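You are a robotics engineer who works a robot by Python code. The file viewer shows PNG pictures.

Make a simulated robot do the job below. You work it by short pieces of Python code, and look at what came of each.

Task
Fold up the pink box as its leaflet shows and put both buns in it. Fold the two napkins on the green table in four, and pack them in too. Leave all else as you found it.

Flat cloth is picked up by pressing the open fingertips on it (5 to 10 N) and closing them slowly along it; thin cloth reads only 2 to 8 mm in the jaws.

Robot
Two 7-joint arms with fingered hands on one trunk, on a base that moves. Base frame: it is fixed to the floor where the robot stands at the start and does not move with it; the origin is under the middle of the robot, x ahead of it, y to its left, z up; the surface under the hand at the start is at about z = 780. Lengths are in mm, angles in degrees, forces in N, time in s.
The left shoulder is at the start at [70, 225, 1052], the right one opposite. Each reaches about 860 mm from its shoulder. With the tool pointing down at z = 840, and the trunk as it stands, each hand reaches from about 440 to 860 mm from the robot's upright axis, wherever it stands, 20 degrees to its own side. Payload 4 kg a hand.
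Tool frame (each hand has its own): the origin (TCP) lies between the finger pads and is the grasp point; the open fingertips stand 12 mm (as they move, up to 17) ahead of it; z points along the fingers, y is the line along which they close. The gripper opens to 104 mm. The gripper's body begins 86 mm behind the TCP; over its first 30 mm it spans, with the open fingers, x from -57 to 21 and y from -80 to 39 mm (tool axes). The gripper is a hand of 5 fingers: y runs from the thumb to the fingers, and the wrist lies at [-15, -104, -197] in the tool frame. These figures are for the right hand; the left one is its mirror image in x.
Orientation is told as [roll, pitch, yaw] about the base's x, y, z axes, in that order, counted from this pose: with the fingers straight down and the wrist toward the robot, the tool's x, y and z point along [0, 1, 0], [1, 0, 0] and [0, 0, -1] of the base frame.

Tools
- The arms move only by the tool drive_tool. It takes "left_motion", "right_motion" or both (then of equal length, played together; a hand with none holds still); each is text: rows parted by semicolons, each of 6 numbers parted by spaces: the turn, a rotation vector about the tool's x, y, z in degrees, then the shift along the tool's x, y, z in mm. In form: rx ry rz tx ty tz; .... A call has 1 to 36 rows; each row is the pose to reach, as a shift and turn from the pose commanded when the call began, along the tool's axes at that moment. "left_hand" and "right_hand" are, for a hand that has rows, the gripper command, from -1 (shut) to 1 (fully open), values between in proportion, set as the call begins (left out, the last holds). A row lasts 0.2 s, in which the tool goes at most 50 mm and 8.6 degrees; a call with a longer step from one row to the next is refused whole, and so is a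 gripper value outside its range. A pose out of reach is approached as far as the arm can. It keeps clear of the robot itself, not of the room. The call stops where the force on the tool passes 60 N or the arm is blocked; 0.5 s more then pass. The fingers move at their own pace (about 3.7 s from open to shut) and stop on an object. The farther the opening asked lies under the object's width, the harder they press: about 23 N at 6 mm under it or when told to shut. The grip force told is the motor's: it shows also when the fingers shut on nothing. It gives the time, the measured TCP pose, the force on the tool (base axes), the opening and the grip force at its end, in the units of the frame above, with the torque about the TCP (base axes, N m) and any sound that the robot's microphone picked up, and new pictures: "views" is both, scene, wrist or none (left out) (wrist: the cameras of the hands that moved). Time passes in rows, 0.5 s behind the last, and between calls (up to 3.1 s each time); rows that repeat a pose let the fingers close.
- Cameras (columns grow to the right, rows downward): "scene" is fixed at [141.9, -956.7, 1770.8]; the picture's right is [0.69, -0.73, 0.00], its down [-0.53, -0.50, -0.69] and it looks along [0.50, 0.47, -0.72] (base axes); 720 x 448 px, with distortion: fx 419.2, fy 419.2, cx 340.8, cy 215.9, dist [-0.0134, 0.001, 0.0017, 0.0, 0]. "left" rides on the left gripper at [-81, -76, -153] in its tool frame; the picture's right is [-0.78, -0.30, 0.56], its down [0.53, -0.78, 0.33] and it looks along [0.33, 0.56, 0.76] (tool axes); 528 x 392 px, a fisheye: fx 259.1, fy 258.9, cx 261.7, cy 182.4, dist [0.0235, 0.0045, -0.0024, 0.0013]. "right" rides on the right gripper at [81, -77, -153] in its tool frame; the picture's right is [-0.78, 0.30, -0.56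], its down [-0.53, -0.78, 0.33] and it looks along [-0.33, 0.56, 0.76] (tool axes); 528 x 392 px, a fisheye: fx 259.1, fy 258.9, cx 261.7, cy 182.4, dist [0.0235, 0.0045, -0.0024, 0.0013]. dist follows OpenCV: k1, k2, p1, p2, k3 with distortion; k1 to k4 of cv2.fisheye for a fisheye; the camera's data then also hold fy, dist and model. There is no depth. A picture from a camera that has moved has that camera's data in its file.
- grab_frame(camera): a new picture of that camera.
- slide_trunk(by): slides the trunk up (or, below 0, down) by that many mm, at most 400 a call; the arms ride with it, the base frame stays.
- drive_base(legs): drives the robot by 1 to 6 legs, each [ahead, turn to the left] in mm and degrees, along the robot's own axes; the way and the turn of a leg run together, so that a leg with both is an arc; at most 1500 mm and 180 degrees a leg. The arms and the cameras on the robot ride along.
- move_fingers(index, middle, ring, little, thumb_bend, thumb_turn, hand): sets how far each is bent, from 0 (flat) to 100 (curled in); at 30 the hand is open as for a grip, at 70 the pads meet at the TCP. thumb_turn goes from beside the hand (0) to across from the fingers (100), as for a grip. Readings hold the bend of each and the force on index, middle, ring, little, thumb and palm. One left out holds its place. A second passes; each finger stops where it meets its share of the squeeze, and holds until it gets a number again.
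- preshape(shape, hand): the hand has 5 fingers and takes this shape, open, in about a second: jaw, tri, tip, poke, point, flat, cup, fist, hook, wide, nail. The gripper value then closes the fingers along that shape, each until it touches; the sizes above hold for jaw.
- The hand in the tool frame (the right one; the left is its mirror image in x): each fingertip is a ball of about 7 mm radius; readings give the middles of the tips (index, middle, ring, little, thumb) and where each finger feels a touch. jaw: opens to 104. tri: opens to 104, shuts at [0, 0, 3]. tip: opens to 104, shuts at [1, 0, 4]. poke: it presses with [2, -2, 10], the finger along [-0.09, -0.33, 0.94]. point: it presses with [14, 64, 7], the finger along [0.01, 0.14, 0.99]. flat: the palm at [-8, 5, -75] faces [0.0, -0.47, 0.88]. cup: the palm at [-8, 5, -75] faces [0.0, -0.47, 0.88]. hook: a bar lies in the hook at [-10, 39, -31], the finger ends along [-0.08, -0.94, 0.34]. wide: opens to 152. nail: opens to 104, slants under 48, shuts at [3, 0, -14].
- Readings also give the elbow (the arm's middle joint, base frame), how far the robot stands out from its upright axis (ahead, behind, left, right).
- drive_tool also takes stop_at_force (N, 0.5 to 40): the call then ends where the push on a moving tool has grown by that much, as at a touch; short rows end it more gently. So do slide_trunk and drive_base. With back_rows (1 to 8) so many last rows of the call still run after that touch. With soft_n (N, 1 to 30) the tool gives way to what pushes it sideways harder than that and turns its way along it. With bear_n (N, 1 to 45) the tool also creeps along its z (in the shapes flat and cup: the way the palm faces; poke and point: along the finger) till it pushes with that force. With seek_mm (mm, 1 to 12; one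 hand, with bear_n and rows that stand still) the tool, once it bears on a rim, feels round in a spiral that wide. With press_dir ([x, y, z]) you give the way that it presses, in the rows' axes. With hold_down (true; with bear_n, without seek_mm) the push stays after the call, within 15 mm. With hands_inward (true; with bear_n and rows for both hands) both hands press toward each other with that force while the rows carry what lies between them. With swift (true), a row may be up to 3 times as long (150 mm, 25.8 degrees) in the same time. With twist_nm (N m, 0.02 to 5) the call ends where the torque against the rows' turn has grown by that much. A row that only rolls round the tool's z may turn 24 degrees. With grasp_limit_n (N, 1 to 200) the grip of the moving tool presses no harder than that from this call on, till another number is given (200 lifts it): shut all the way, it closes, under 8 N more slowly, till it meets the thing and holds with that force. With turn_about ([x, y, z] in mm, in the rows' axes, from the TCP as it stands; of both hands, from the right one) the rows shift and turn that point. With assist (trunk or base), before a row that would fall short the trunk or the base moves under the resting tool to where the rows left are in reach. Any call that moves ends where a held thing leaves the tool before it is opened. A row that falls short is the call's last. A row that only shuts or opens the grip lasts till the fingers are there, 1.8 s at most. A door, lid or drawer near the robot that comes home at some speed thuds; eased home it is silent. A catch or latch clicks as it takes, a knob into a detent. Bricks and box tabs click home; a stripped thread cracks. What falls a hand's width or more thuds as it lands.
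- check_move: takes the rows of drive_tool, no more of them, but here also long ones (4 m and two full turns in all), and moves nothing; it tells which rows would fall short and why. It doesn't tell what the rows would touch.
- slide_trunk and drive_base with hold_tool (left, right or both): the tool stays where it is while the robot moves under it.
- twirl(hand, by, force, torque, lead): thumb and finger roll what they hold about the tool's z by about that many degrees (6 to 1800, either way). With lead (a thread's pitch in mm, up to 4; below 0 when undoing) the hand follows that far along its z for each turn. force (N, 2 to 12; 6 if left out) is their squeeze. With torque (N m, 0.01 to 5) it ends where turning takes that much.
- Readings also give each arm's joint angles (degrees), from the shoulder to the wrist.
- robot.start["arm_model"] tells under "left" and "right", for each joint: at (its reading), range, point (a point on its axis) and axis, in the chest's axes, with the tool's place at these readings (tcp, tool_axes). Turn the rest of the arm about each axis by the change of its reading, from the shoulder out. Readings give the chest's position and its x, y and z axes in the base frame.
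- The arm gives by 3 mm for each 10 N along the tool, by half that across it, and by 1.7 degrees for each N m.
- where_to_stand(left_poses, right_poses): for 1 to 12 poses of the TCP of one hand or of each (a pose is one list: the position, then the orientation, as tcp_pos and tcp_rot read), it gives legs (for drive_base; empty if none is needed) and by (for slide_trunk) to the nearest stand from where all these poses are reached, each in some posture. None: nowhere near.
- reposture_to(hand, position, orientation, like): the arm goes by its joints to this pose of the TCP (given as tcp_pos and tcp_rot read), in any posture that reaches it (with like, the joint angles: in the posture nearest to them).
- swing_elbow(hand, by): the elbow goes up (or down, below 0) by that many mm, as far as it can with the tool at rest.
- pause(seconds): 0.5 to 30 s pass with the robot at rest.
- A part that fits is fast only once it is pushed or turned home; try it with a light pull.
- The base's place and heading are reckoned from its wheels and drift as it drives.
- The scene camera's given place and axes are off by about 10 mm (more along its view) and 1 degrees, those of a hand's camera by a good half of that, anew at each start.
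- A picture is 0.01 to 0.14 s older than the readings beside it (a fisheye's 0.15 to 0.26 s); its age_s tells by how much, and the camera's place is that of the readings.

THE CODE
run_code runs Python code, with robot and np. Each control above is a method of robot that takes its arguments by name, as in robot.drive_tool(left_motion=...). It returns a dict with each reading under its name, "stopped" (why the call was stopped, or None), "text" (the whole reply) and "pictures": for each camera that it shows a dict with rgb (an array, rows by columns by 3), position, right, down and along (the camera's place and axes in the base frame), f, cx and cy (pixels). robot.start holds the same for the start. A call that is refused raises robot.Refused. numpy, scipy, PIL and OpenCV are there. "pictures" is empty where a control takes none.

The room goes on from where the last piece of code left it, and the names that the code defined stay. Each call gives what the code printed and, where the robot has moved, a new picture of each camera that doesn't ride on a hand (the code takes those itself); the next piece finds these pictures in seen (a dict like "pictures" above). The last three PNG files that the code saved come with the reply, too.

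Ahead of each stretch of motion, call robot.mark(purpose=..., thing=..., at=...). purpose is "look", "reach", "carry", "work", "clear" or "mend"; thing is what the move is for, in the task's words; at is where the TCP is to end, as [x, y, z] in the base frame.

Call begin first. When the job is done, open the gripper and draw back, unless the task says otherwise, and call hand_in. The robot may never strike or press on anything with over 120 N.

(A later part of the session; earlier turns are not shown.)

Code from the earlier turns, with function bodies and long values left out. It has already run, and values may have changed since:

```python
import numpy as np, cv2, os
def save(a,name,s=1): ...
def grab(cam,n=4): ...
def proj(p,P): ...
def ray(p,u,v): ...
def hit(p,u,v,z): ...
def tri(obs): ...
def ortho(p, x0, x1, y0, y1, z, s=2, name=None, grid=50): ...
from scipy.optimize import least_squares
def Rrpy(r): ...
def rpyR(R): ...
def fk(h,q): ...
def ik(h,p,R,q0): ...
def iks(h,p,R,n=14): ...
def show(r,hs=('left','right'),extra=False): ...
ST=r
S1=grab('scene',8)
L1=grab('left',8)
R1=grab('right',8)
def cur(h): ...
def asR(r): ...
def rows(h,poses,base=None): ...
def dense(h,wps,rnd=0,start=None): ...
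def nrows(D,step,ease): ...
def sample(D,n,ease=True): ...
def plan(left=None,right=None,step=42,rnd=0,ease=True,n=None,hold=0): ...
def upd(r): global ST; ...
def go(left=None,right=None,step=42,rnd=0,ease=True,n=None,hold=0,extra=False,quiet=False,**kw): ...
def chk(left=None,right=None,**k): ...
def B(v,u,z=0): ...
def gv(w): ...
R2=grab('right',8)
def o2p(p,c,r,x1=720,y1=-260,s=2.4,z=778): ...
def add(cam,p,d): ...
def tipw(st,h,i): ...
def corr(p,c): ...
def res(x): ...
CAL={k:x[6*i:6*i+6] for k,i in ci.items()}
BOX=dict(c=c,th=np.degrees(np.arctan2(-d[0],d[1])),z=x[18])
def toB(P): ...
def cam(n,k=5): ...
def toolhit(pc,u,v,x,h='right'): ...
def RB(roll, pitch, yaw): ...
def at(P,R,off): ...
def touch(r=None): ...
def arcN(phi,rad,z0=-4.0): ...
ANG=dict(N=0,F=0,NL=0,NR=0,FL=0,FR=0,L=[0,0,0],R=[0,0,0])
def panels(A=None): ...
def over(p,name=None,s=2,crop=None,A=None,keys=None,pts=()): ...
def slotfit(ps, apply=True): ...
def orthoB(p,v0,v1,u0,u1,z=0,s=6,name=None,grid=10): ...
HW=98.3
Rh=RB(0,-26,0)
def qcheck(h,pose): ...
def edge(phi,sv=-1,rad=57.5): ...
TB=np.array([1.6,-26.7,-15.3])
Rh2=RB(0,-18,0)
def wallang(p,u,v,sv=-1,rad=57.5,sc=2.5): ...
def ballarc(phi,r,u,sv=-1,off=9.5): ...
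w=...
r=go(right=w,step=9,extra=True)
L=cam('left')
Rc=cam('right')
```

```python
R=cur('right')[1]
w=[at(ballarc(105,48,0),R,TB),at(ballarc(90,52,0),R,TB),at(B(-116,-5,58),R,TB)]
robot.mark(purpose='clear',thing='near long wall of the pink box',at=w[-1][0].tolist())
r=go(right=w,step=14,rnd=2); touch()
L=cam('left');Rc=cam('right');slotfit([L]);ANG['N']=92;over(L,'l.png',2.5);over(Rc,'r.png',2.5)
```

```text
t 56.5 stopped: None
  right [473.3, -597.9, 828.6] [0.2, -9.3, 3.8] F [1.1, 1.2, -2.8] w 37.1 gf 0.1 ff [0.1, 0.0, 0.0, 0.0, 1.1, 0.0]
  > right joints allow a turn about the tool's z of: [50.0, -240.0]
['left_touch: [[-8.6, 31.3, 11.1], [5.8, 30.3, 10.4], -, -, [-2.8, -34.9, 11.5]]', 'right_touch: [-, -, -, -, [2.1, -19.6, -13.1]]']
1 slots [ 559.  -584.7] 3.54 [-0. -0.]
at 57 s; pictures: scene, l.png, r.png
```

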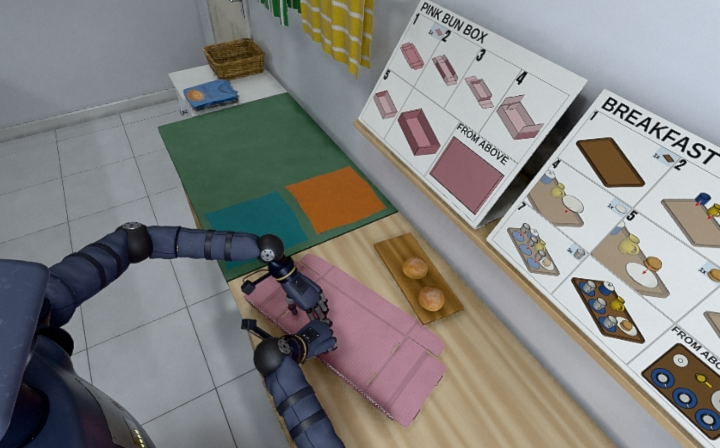

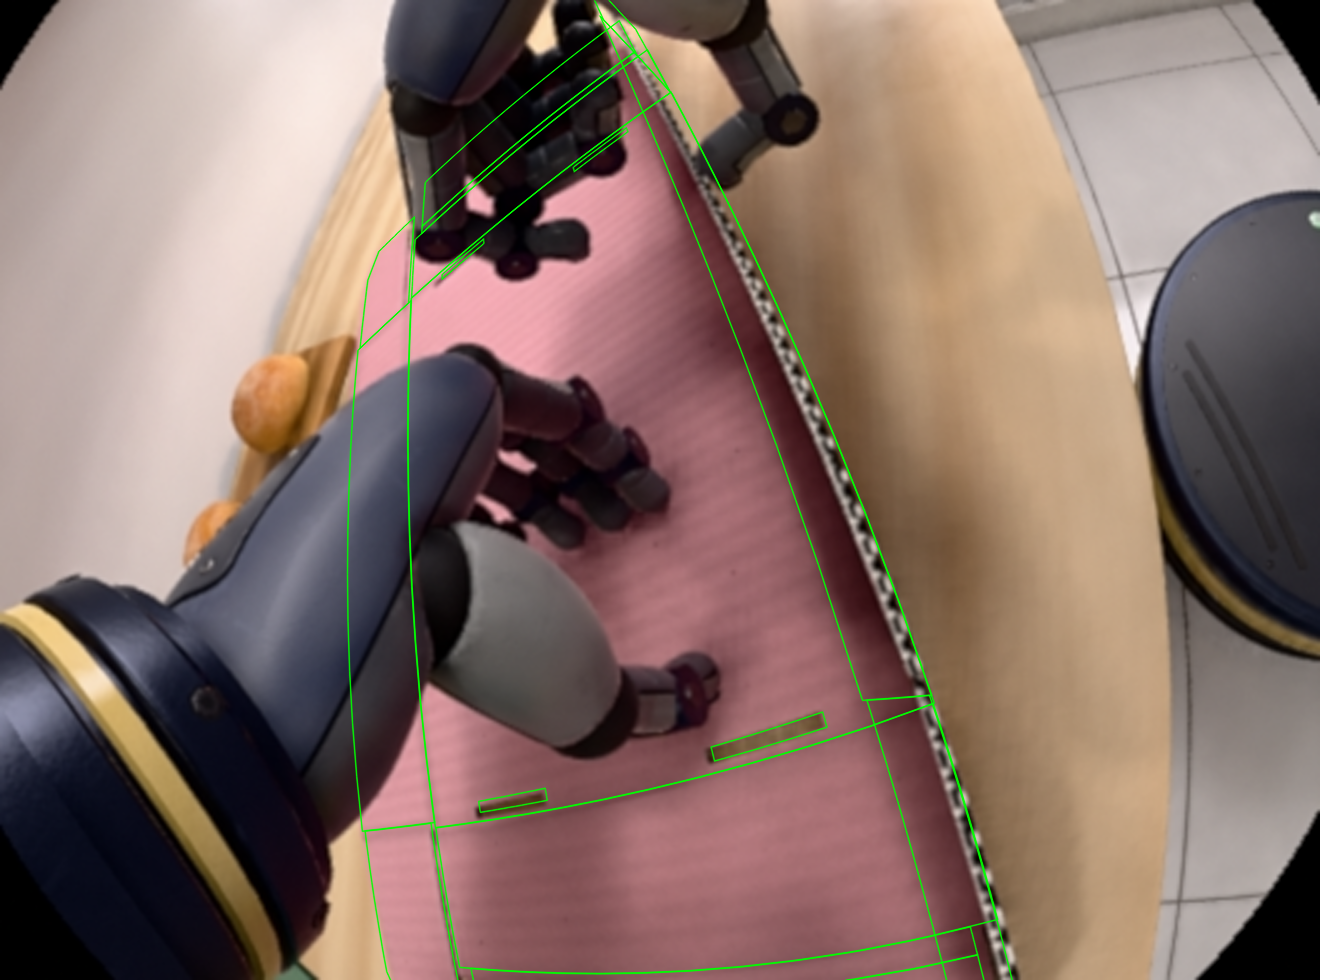

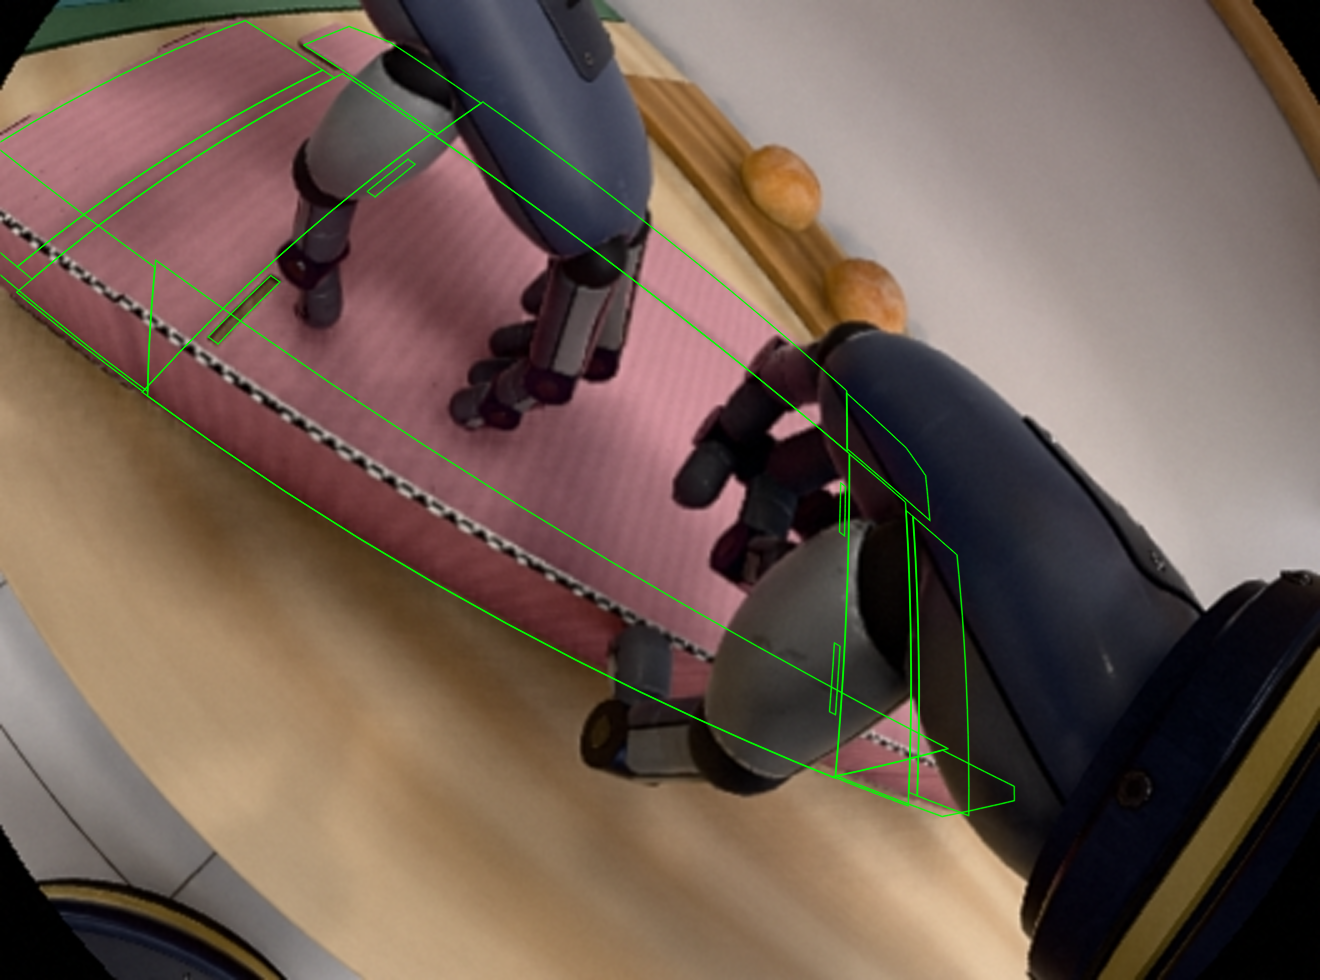

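```python
def boxfit2(obs,apply=True):
    # obs: (picture,u,v at 2.5x, box point)
    src=np.array([o[3][:2] for o in obs]); dst=np.array([hit(o[0],(o[1]+.5)/2.5-.5,(o[2]+.5)/2.5-.5,BOX['z']+(o[3][2] if len(o[3])>2 else 0))[:2] for o in obs])
    def f(x): return (src@np.array([[np.cos(x[2]),np.sin(x[2])],[-np.sin(x[2]),np.cos(x[2])]])+x[:2]-dst).ravel()
    s=least_squares(f,np.r_[BOX['c'],np.radians(BOX['th'])]); print(np.round(s.x[:2],1),np.round(np.degrees(s.x[2]),2),np.round(s.fun,1))
    if apply: BOX['c']=s.x[:2];BOX['th']=np.degrees(s.x[2])
boxfit2([(L,511,804,(51.3,141.85)),(L,765,738,(-51.3,141.85)),(L,458,266,(51.3,-141.85)),(L,408,302,(98.5,-146))])
print(wallang(Rc,400,483),wallang(Rc,200,356))
R=cur('right')[1]
w=[at(ballarc(a,r_,-5,off=9.8),R,TB) for a,r_ in [(86,54),(95,52),(105,50),(115,49),(125,48),(133,47),(142,47)]]
robot.mark(purpose='work',thing='near long wall of the pink box',at=w[-1][0].tolist())
r=go(right=w,step=12,extra=True); touch(); show(r,['left'])
Rc=cam('right',3);L=cam('left',3);ANG['N']=138;over(Rc,'a.png',2.5)
w=[at(ballarc(a,r_,-5),R,TB) for a,r_ in [(125,49),(105,51),(90,53)]]+[at(B(-116,-10,64),R,TB)]
robot.mark(purpose='clear',thing='near long wall of the pink box',at=w[-1][0].tolist())
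r=go(right=w,step=20,rnd=2); touch()
L=cam('left');Rc=cam('right');slotfit([L]);ANG['N']=88;over(L,'l.png',2.5);over(Rc,'r.png',2.5)
```

```text
[ 560.  -585.7] 4.06 [ 0.2  0.1 -0.1  0.4 -0.4 -2.1  0.3  1.6]
[79.5, -140.8] [78.5, -139.0]
t 58.1 stopped: None
  right [520.1, -595.4, 810.4] [0.1, -9.0, 3.8] F [-7.8, -0.2, 1.8] w 37.7 gf 0.0 ff [0.0, 0.0, 0.0, 0.0, 6.8, 0.1]
    tips [[0.5, 25.6, -13.9], [-8.9, -4.1, -47.3], [-25.4, -6.4, -55.1], [-36.1, -7.8, -62.1], [1.6, -26.6, -14.6]] bend [66.0, 93.0, 95.0, 96.0, 44.0, 100.0] q [45.1, 19.5, -69.1, 100.6, 7.3, -79.5, 66.5] elb [269.0, -903.0, 952.0]
  > right joints allow a turn about the tool's z of: [70.0, -220.0]
['left_touch: [[-9.2, 31.3, 10.7], [5.5, 30.0, 11.2], -, -, [-1.4, -35.6, 11.8]]', 'right_touch: [-, -, -, -, [-2.5, -21.8, -7.1]]']
t 58.1 stopped: None
  left [516.5, -501.2, 794.4] [0.4, 0.1, -80.1] F [4.4, 0.5, 23.5] w 49.0 gf 0.8 ff [3.4, 0.5, 0.0, 0.0, 17.6, 0.0]
  > right joints allow a turn about the tool's z of: [70.0, -220.0]
t 59.4 stopped: None
  right [475.7, -603.9, 833.5] [0.2, -9.4, 3.8] F [2.9, 1.7, -2.1] w 37.4 gf 0.1 ff [0.0, 0.0, 0.0, 0.0, 0.5, 0.0]
  > right joints allow a turn about the tool's z of: [40.0, -240.0]
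['left_touch: [[-8.6, 31.6, 10.4], [6.8, 30.3, 11.4], -, -, [-2.5, -35.5, 11.2]]', 'right_touch: [-, -, -, -, [-0.1, -20.3, -7.2]]']
1 slots [ 560.2 -585. ] 3.88 [-0. -0.]
at 59 s; pictures: scene, a.png, l.png, r.png
```

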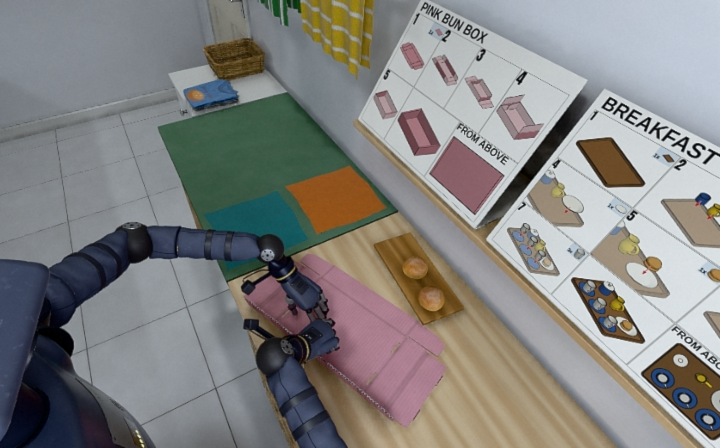

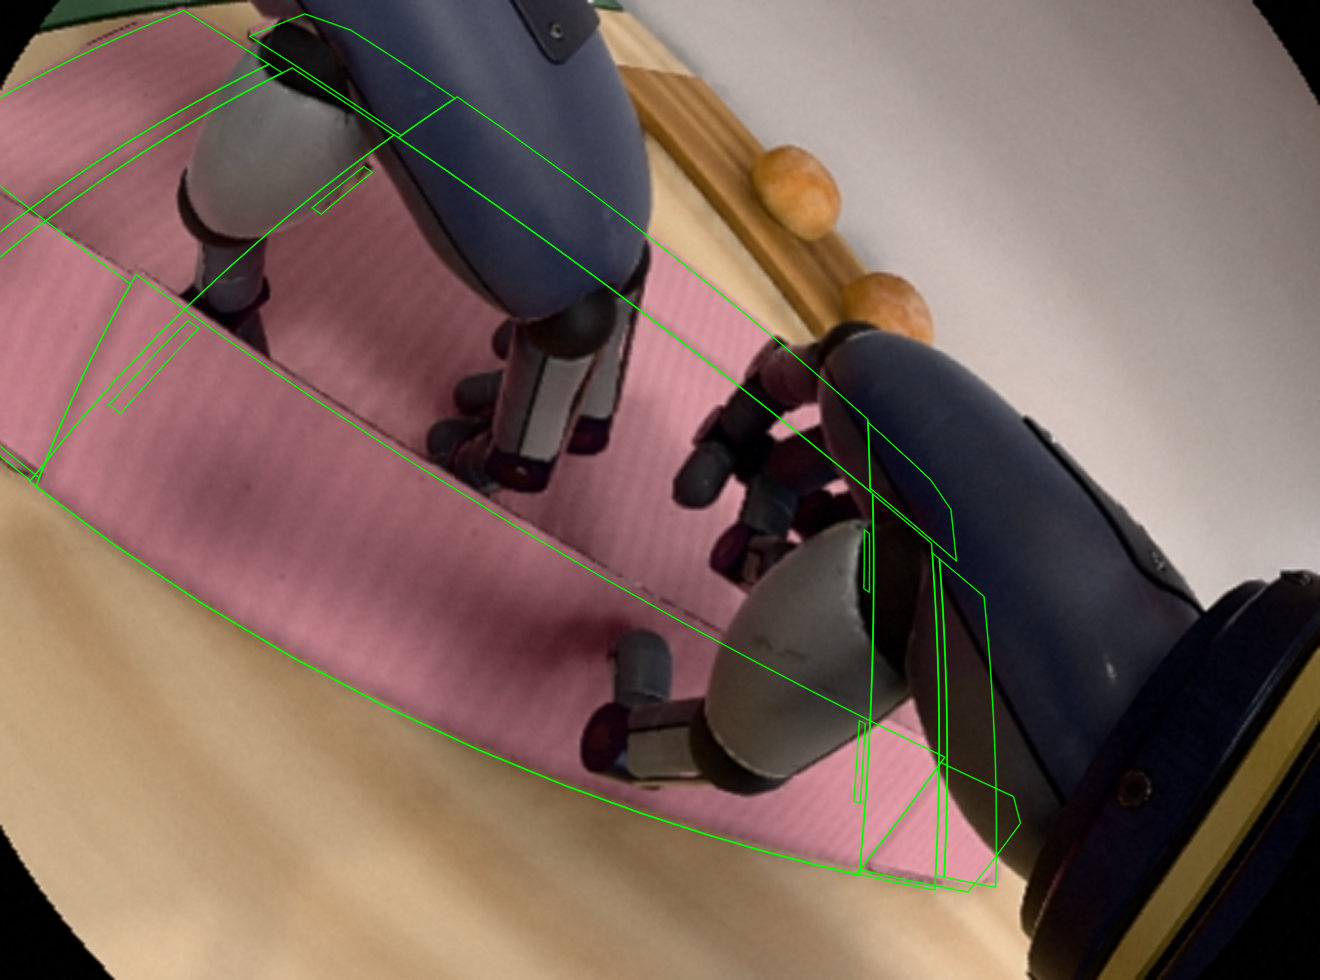

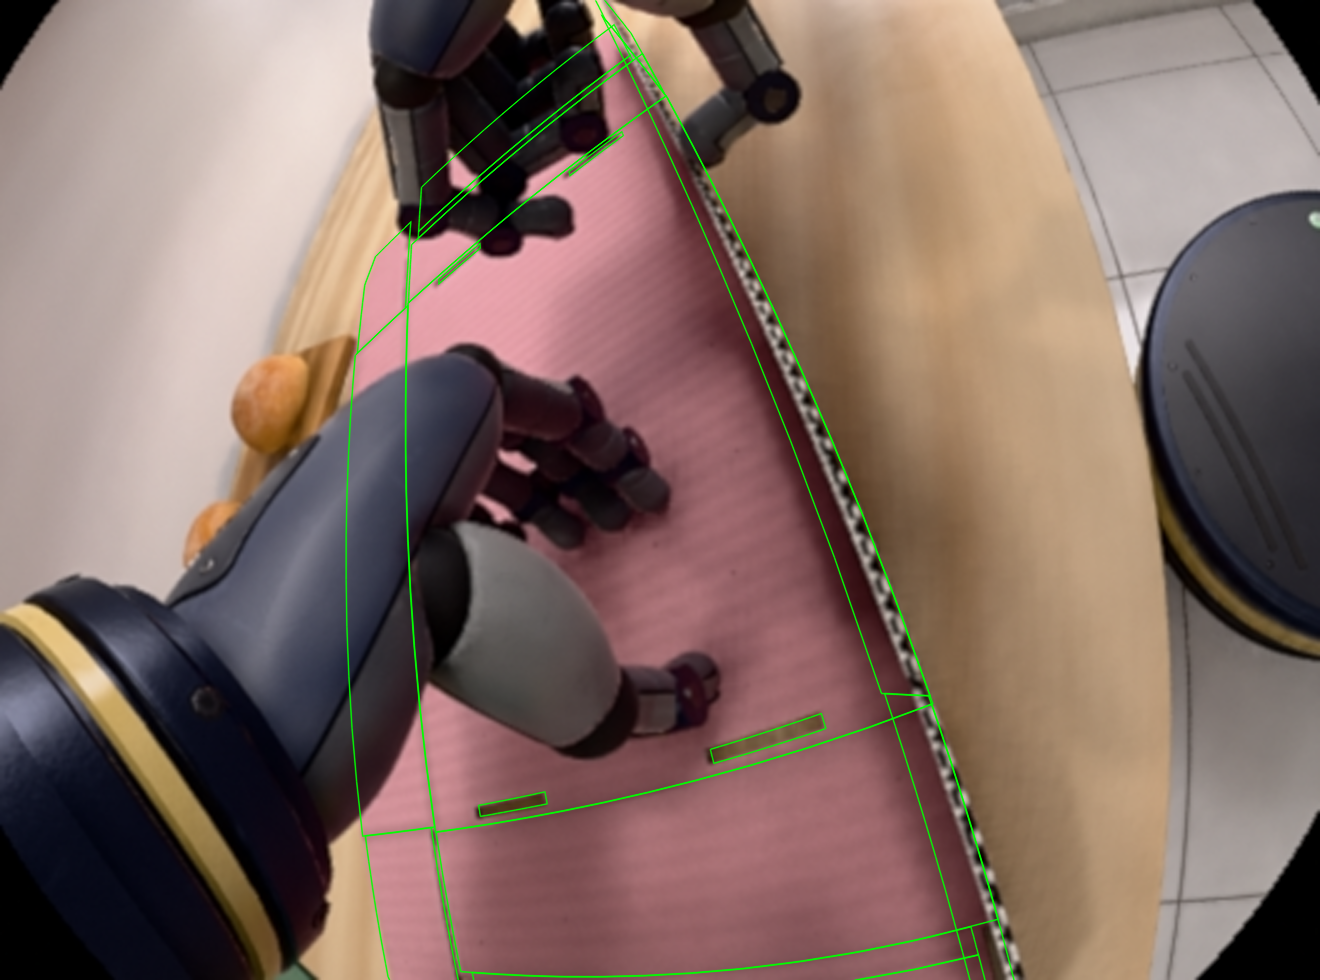

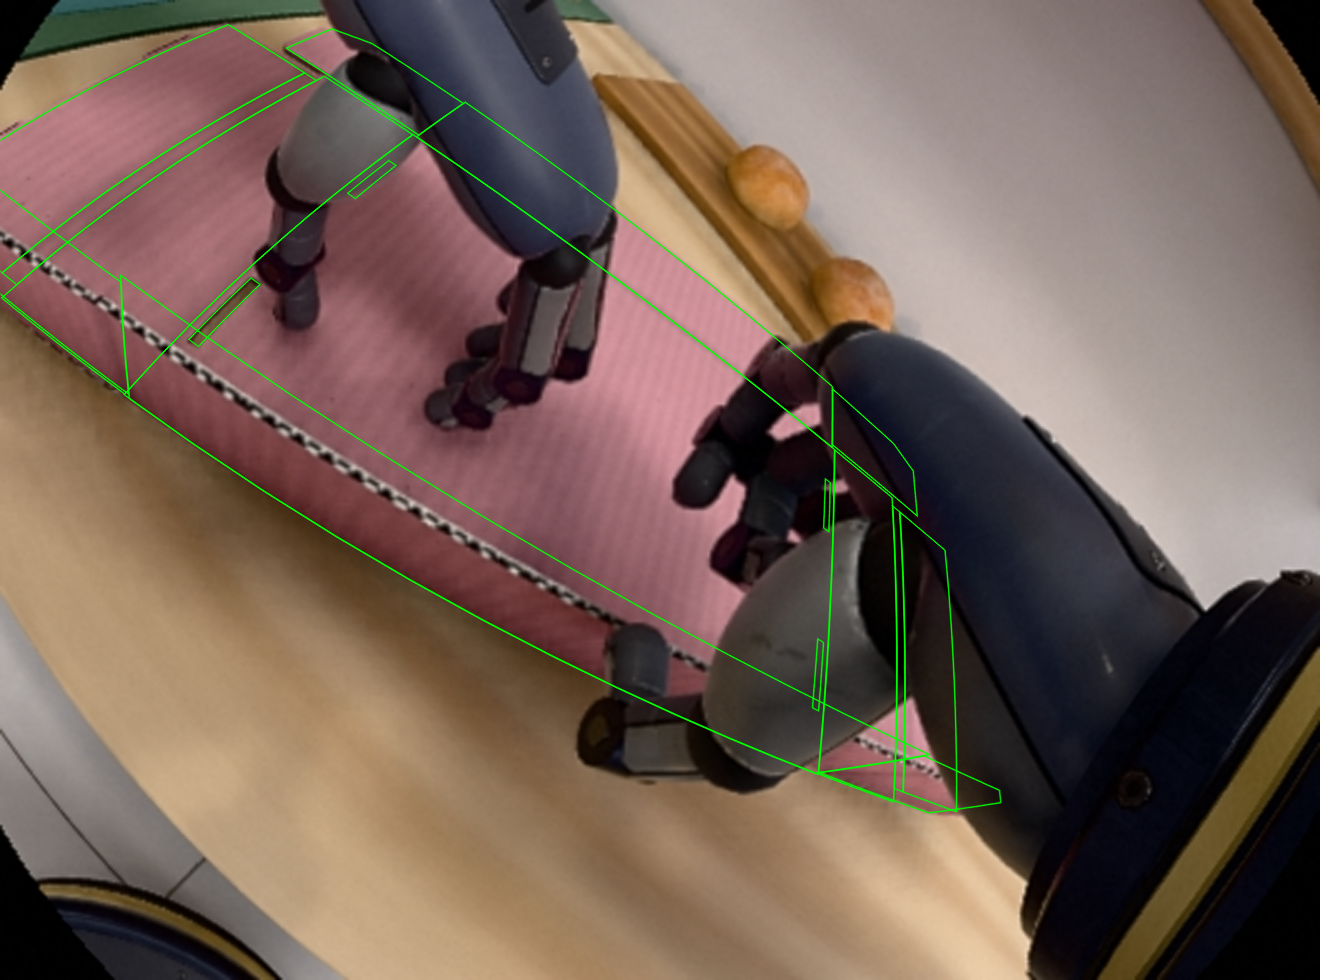

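```python
BOX['c']=np.array([560.1,-585.5]);BOX['th']=4.0
PI_=np.array([14,63,0.])
Rf=RB(0,0,22)
R=cur('right')[1]
w=[at(B(-121,-12,72),R,TB),at(B(-105,-40,100),RB(0,-6,5),TB),at(B(120,-30,105),Rf,PI_),at(B(168,-10,60),Rf,PI_)]
chk(right=w,rnd=6); qcheck('right',at(B(166,-10,4),Rf,PI_))
```

```text
every row is in reach
right fingertips at the last pose, as now bent (base frame): [[701.0, -612.0, 856.0], [679.0, -634.0, 889.0], [683.0, -650.0, 897.0], [687.0, -660.0, 904.0], [653.0, -633.0, 857.0]]
[ 58.   8. -57.  50.  43. -52.  10.] 0.0 [ 322. -842. 1007.]
at 59 s; pictures: scene
```

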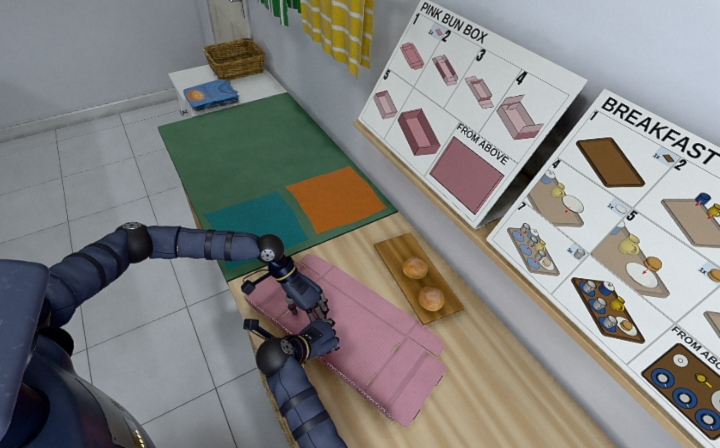

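```python
w[-1]=at(B(168,-10,40),Rf,PI_)
robot.mark(purpose='reach',thing='far long wall of the pink box',at=at(B(166,-10,5),Rf,PI_)[0].tolist())
r=go(right=w,rnd=6,step=40)
r=upd(robot.preshape(shape='point',hand='right')); show(r,['right'],True)
L=cam('left');Rc=cam('right');slotfit([L]);ANG['N']=76;over(L,'l.png',2.5);over(Rc,'r.png',2.5)
```

```text
t 61.7 stopped: None
  right [678.1, -624.8, 822.9] [-0.1, 0.2, 25.9] F [0.5, 1.3, -0.2] w 37.1 gf 0.0 ff [0.1, 0.0, 0.0, 0.0, 0.0, 0.0]
  > right joints allow a turn about the tool's z of: [70.0, -40.0]
t 63.3 stopped: None
  right [677.9, -624.7, 822.8] [-0.2, 0.1, 25.9] F [0.5, 1.3, -0.1] w 95.9 gf 0.1 ff [0.1, 0.1, 0.0, 0.0, 0.0, 0.0]
    tips [[13.4, 62.7, -0.4], [-8.8, -7.9, -51.6], [-24.0, -10.6, -57.5], [-36.3, -10.1, -60.1], [18.4, 33.8, -27.1]] bend [28.0, 96.0, 96.0, 95.0, 97.0, 59.0] q [62.3, 10.7, -62.1, 54.4, 47.2, -54.6, 13.3] elb [334.0, -855.0, 1027.0]
3 slots [ 562.4 -586. ] 4.52 [ 0.  -0.4 -1.4  0.3  1.3  0.1]
at 63 s; pictures: scene, l.png, r.png
```

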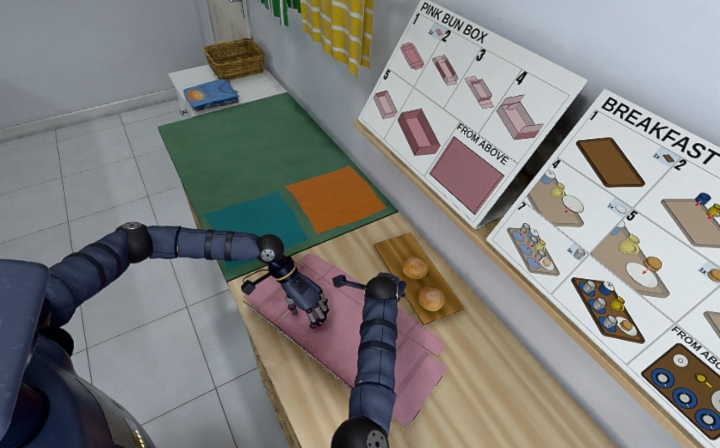

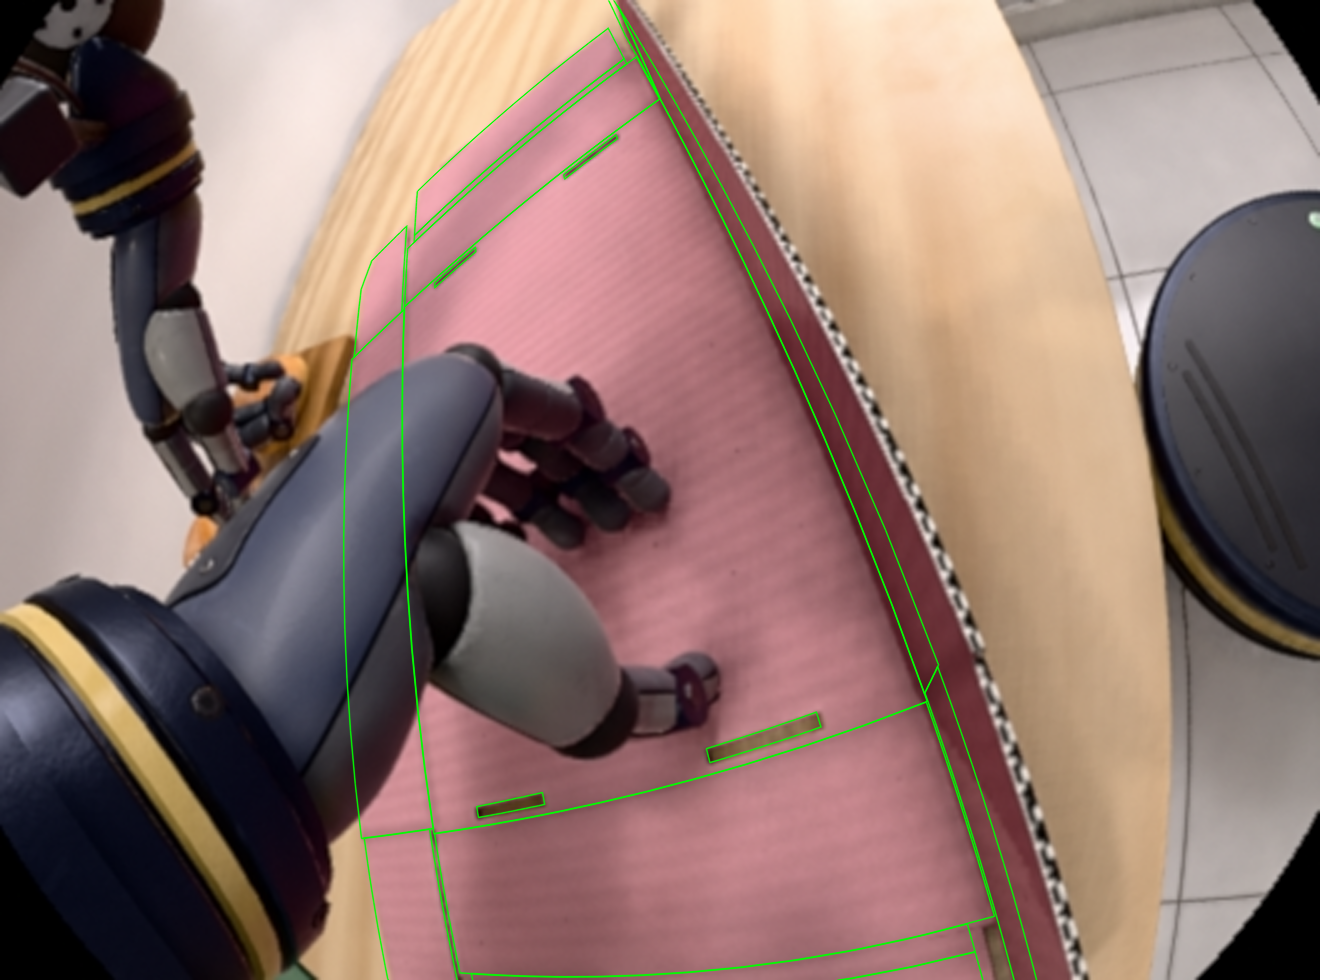

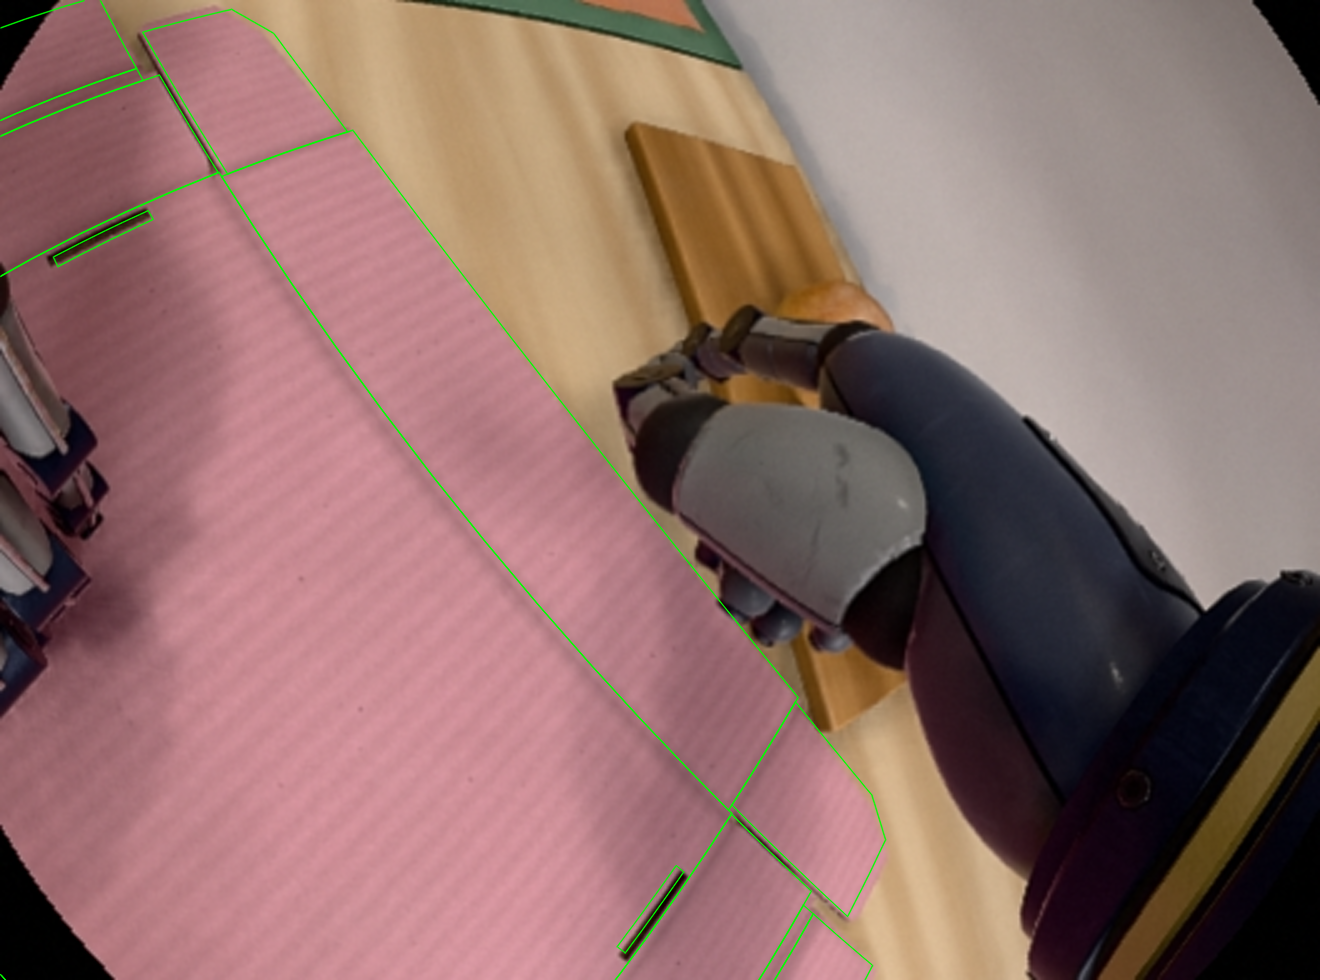

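```python
slotfit([L,Rc])
print(wallang(L,870,405),wallang(L,975,650),wallang(L,735,160))
for u,v in [(828,729),(627,135)]: print(toB(hit(Rc,u/2.5,v/2.5,781)))
orthoB(Rc,60,260,-250,250,0,3,'r.png',grid=20)
```

```text
4 slots [ 562.  -585.7] 4.65 [-0.8 -0.1 -1.3  0.7  1.3  0.4  0.8 -1. ]
[69.2, -78.2] [69.8, -79.3] [69.3, -78.4]
[ 158.79897346 -171.50374453   -1.71304315]
[296.76534006  99.67877637  -1.71304315]
at 63 s; pictures: r.png
```

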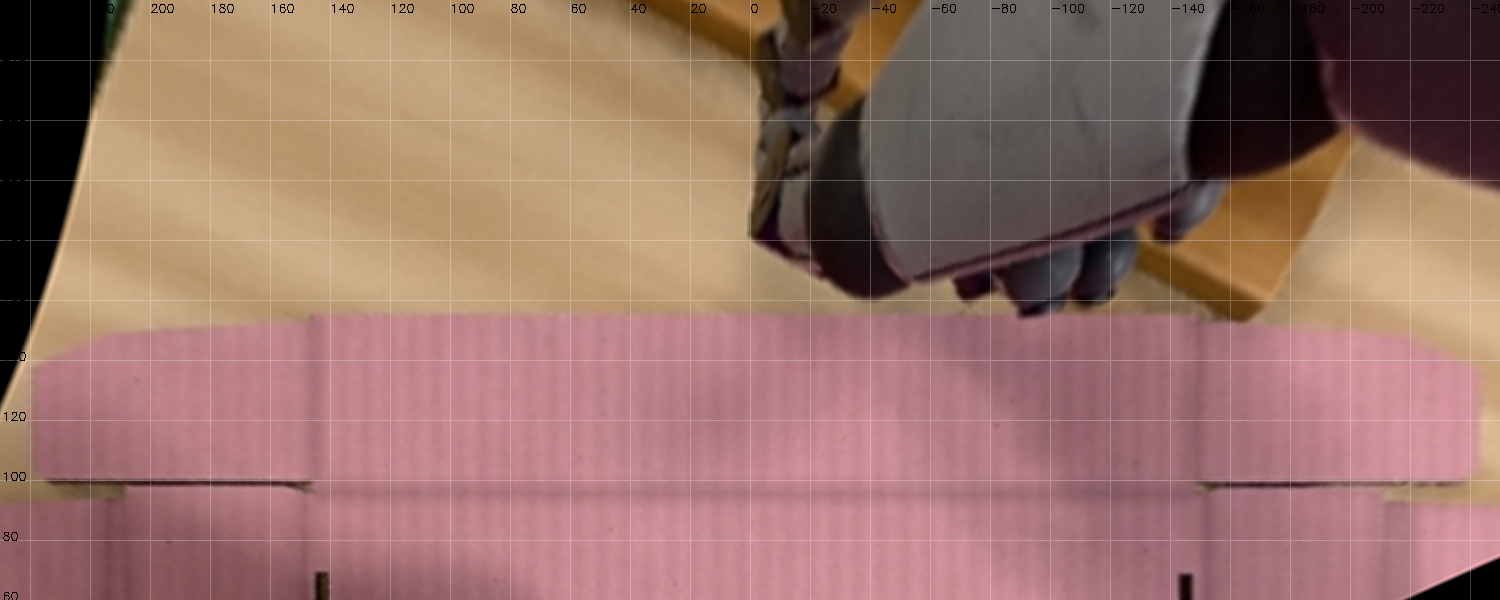

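```python
ANG['N']=69.5
PI_=np.array([13.4,62.7,-0.4]); Rf=RB(0,0,28)
robot.mark(purpose='work',thing='floor of the pink box (hold it down)',at=cur('left')[0].tolist())
r=upd(robot.drive_tool(left_motion='1 0 0 0 0 0;2 0 0 0 0 0;2 0 0 0 0 0',bear_n=28,hold_down=True)); show(r,['left'])
robot.mark(purpose='reach',thing='far long wall of the pink box',at=at(B(162,22,4.6),Rf,PI_)[0].tolist())
r=go(right=[at(B(166,22,10),Rf,PI_)],step=20)
r=go(right=[at(B(165,22,-2),Rf,PI_)],step=2,ease=False,stop_at_force=5,extra=True); touch()
print('index',toB(tipw(ST,'right',0)))
```

```text
t 64.2 stopped: None
  left [517.0, -502.5, 794.2] [0.1, 0.9, -80.0] F [2.2, -1.3, 27.4] w 48.6 gf 0.6 ff [12.1, 2.9, 0.0, 0.0, 10.1, 0.1]
  > left joints allow a turn about the tool's z of: [130.0, -140.0]
t 65.4 stopped: None
  right [680.2, -595.2, 792.3] [0.1, 0.0, 32.6] F [1.5, -0.6, 0.7] w 95.9 gf 0.0 ff [0.1, 0.0, 0.0, 0.1, 0.0, 0.0]
  > right joints allow a turn about the tool's z of: [70.0, -20.0]
t 67.4 stopped: stopped in row 7 (right hand): the force on the tool changed by as much as was asked; the commanded pose now lies on the row's line, as far along as the tool got
  right [680.5, -594.8, 786.0] [0.2, -0.4, 32.6] F [-1.4, 0.4, 1.2] w 0.0 gf 0.0 ff [2.3, 0.0, 0.1, 0.0, 0.0, 0.0]
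    tips [[14.0, 61.9, 0.1], [-8.8, -7.2, -56.8], [-24.9, -9.1, -62.9], [-36.7, -9.8, -66.7], [17.1, 30.7, -26.8]] bend [29.0, 100.0, 100.0, 100.0, 99.0, 87.0] q [61.4, 4.0, -61.4, 42.0, 52.6, -47.5, -0.3] elb [333.9, -816.0, 1022.0]
  > right joints allow a turn about the tool's z of: [70.0, -20.0]
  > stopped in row 7 (right hand): the force on the tool changed by as much as was asked; the commanded pose now lies on the row's line, as far along as the tool got
['left_touch: [[-9.3, 29.8, 10.8], [8.0, 28.4, 10.7], -, -, [-2.9, -35.9, 12.0]]', 'right_touch: [[14.0, 62.2, 5.4], -, -, -, -]']
index [165.47731749  22.69313915   3.66796784]
at 67 s; pictures: scene
```

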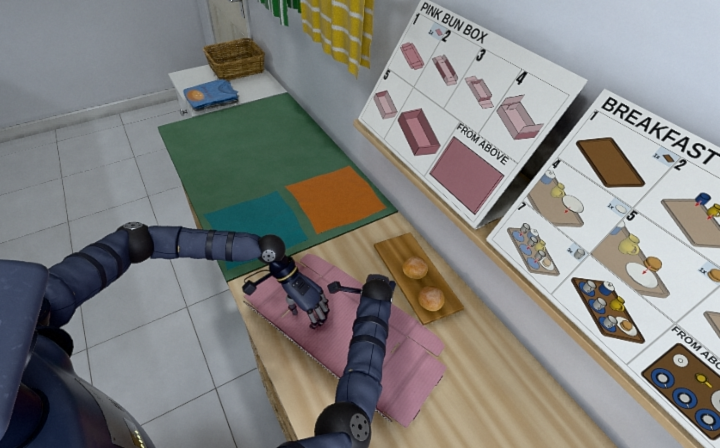

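```python
vdir=B(1,0,0)-B(0,0,0); Z=np.array([0,0,1.])
p,R=cur('right')
robot.mark(purpose='work',thing='far long wall of the pink box',at=(p-12*vdir+20*Z).tolist())
r=go(right=[(p-7*vdir+0.2*Z,R)],step=3,ease=False,extra=True); touch()
print('index',toB(tipw(ST,'right',0)))
p,R=cur('right')
ps=[(p+Z*z-vdir*(z*z/115),R) for z in (0,0,1,2.5,4.5,7,10,13,16,19)]
r=upd(robot.drive_tool(right_motion=rows('right',ps),bear_n=12,press_dir=(R.T@-vdir).tolist())); show(r,extra=True); touch()
print('index',toB(tipw(ST,'right',0)))
L=cam('left');Rc=cam('right');slotfit([L,Rc]);ANG['F']=19;over(L,'l.png',2.5);over(Rc,'r.png',2.5)
```

```text
t 68.4 stopped: None
  right [673.0, -595.7, 785.6] [0.1, -0.2, 32.6] F [3.9, 0.4, 0.9] w 0.0 gf 0.0 ff [1.7, 0.1, 0.0, 0.0, 0.0, 0.1]
    tips [[13.9, 63.2, -1.0], [-8.8, -7.2, -56.8], [-24.9, -9.1, -62.9], [-36.7, -9.8, -66.7], [17.1, 30.7, -26.8]] bend [28.0, 100.0, 100.0, 100.0, 99.0, 87.0] q [60.5, 5.6, -61.8, 46.0, 51.2, -48.6, 2.3] elb [332.0, -826.0, 1017.0]
  > right joints allow a turn about the tool's z of: [70.0, -20.0]
['left_touch: [[-9.0, 29.6, 11.1], [9.4, 29.0, 11.3], -, -, [-0.9, -36.7, 12.1]]', 'right_touch: [[15.7, 61.7, 3.6], -, -, -, -]']
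index [159.12274554  22.9219628    4.13181833]
t 70.7 stopped: None
  left [516.9, -502.5, 794.2] [0.1, 0.9, -79.9] F [2.1, -1.5, 27.3] w 48.6 gf 0.6 ff [12.4, 3.0, 0.0, 0.0, 9.7, 0.1]
    tips [[-6.5, 29.4, 2.4], [9.9, 31.5, 3.3], [27.3, 33.6, -0.2], [43.0, 35.3, -11.4], [1.8, -32.0, 2.5]] bend [54.0, 52.0, 50.0, 51.0, 51.0, 100.0] q [60.2, 34.0, -75.6, 81.7, 90.1, -54.9, -42.9] elb [289.0, -192.0, 1035.0]
  right [657.5, -596.5, 804.8] [0.1, -0.1, 32.6] F [2.4, 0.8, -1.8] w 95.9 gf 0.1 ff [0.0, 0.0, 0.0, 0.0, 0.0, 0.0]
    tips [[14.3, 62.7, -0.3], [-8.8, -7.2, -56.8], [-24.9, -9.1, -62.9], [-36.7, -9.8, -66.7], [17.1, 30.7, -26.8]] bend [29.0, 100.0, 100.0, 100.0, 99.0, 87.0] q [59.8, 9.4, -62.0, 55.6, 48.7, -52.9, 7.7] elb [328.0, -847.0, 1014.0]
  > right joints allow a turn about the tool's z of: [80.0, -40.0]
['left_touch: [[-8.9, 29.5, 11.4], [9.0, 28.9, 10.9], -, -, [-2.9, -35.3, 12.4]]']
index [142.9820887   23.50272807  22.52134619]
3 slots [ 562.5 -585.9] 4.55 [-0.  -0.4 -0.2  0.2  0.2  0.2]
at 71 s; pictures: scene, l.png, r.png
```

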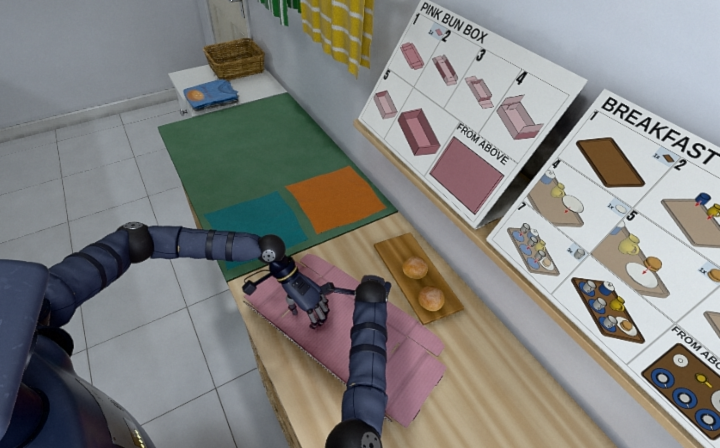

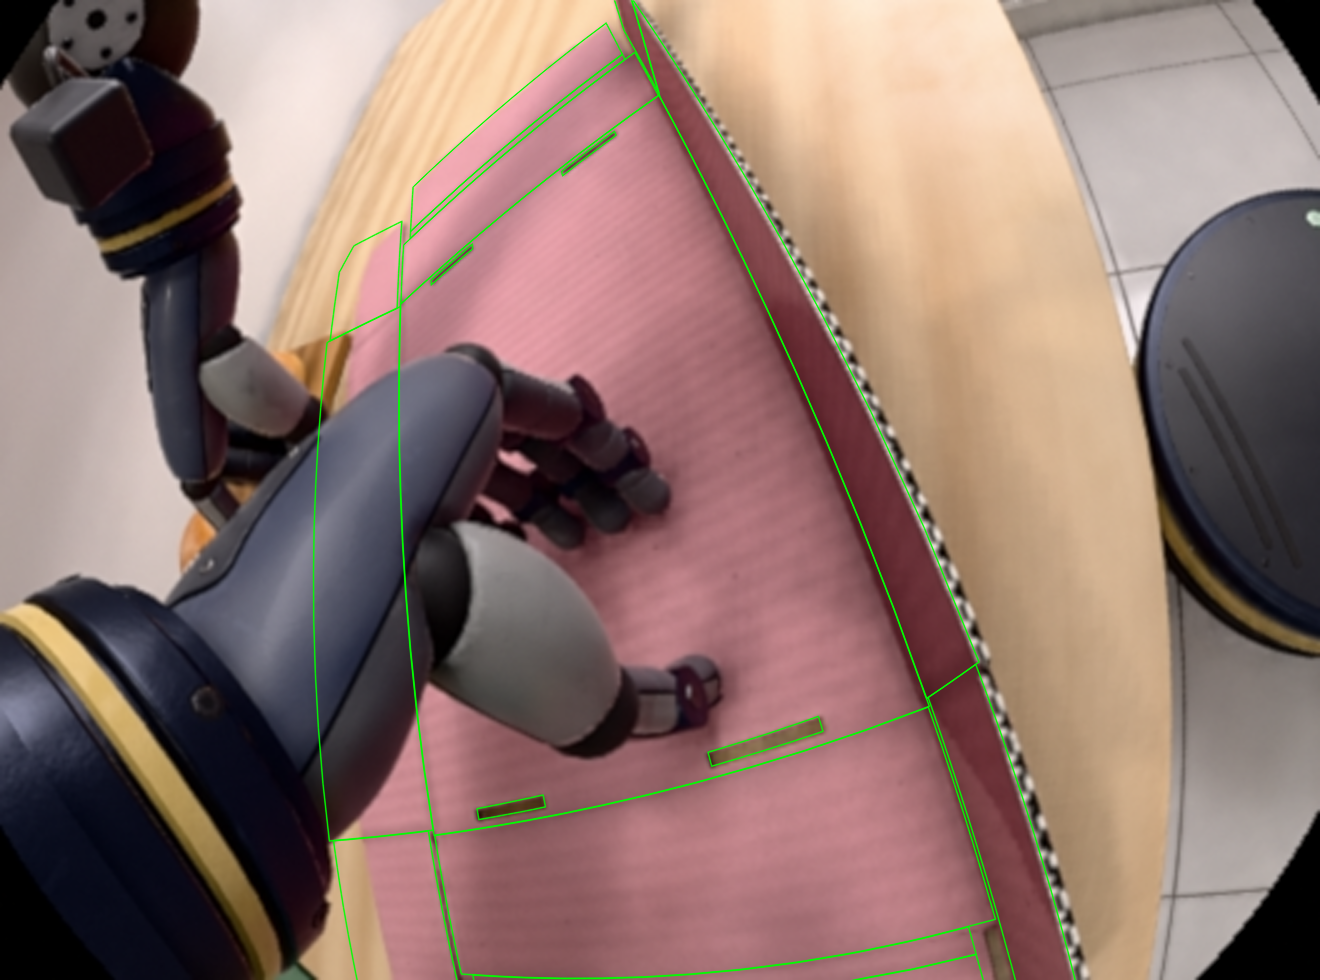

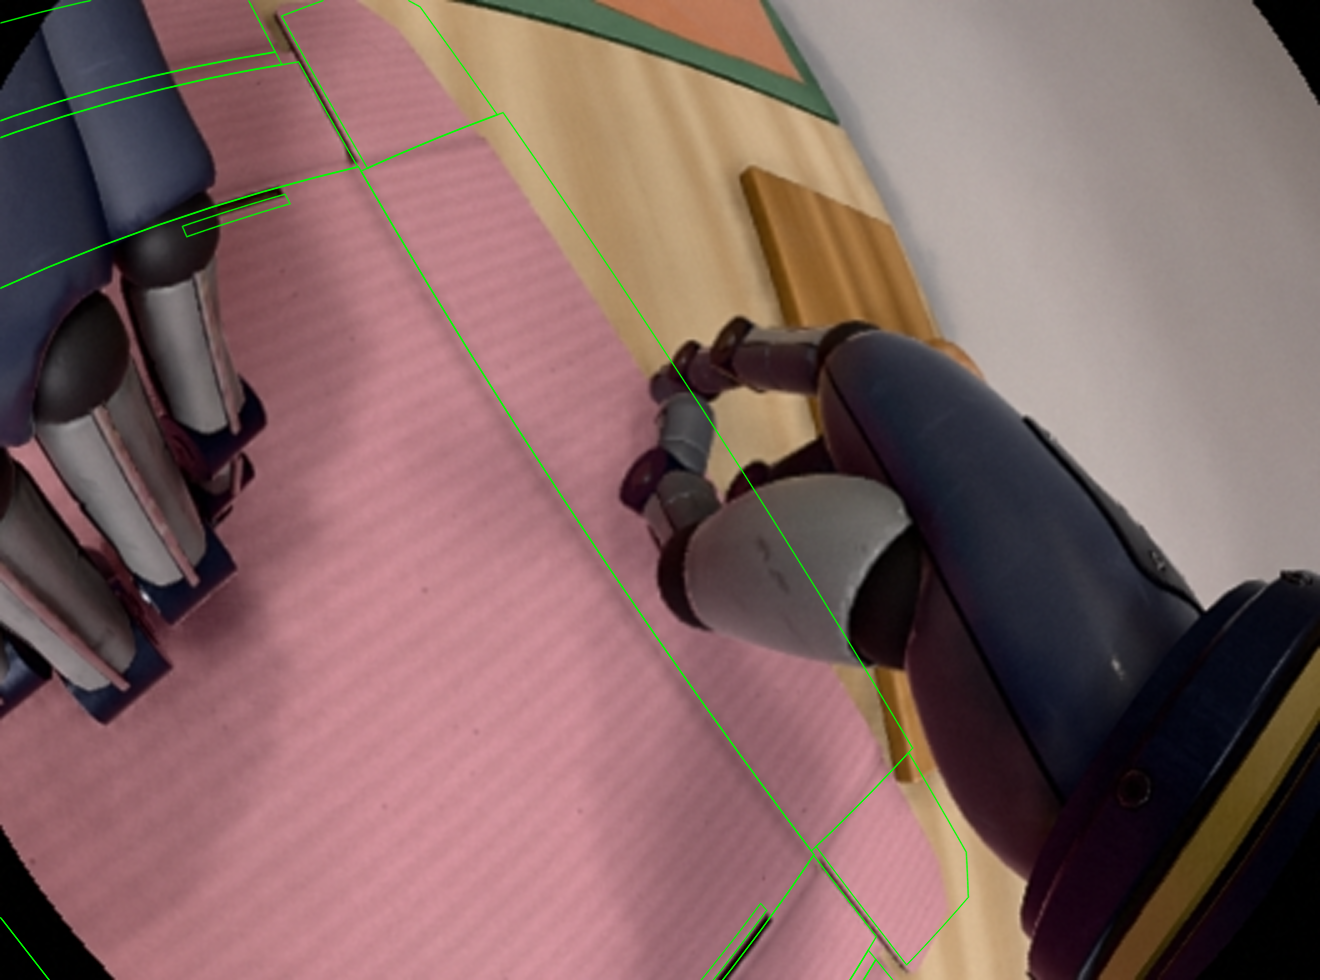

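```python
ANG['F']=0
cL1=corr(L1,CAL['left']);cR1=corr(R1,CAL['right']);cS1=corr(S1,CAL['scene']);cR2=corr(R2,CAL['right'])
b1,e1=tri([(cL1,634/2,259/2),(cR1,294/2,38/2),(cS1,415.4,267.6),(cR2,597/2,38/2)]);b2,e2=tri([(cL1,726/2,243/2),(cR1,326/2,92/2),(cS1,431.4,298.7),(cR2,660/2,124/2)])
print(b1,e1,toB(b1));print(b2,e2,toB(b2))
for b,w_ in ((b1,59/2),(b2,64/2)): print('dia',np.linalg.norm(b-cL1['position'])*w_/259)
Rk=RB(0,0,12)
HK=np.array([-10,32,-12.])
w=[at(B(176,0,42),Rk,HK)]
robot.mark(purpose='mend',thing='far long wall of the pink box',at=w[-1][0].tolist())
chk(right=w); print(toB(w[0][0]),toB(cur('right')[0]))
```

```text
[ 846.57795564 -615.12192361  808.90881102] [np.float64(1.987843347018895), np.float64(0.8733470493451334), np.float64(1.2137302862109316), np.float64(1.17515988062786)] [280.81786507 -51.69061594  26.19576788]
[ 792.05371712 -709.50245765  809.93515779] [np.float64(1.6856801649645572), np.float64(0.25019016753105794), np.float64(1.8103244959698375), np.float64(0.9161628764346386)] [ 218.98134033 -141.45041764   27.22211464]
dia 68.8338587287258
dia 70.91462312471678
every row is in reach
right fingertips at the last pose, as now bent (base frame): [[760.0, -541.0, 811.0], [701.0, -583.0, 868.0], [703.0, -598.0, 874.0], [706.0, -610.0, 878.0], [729.0, -546.0, 838.0]]
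[142.62015987   3.1283019   30.        ] [ 93.81193009 -18.13425097  22.08695685]
at 71 s; pictures: scene
```

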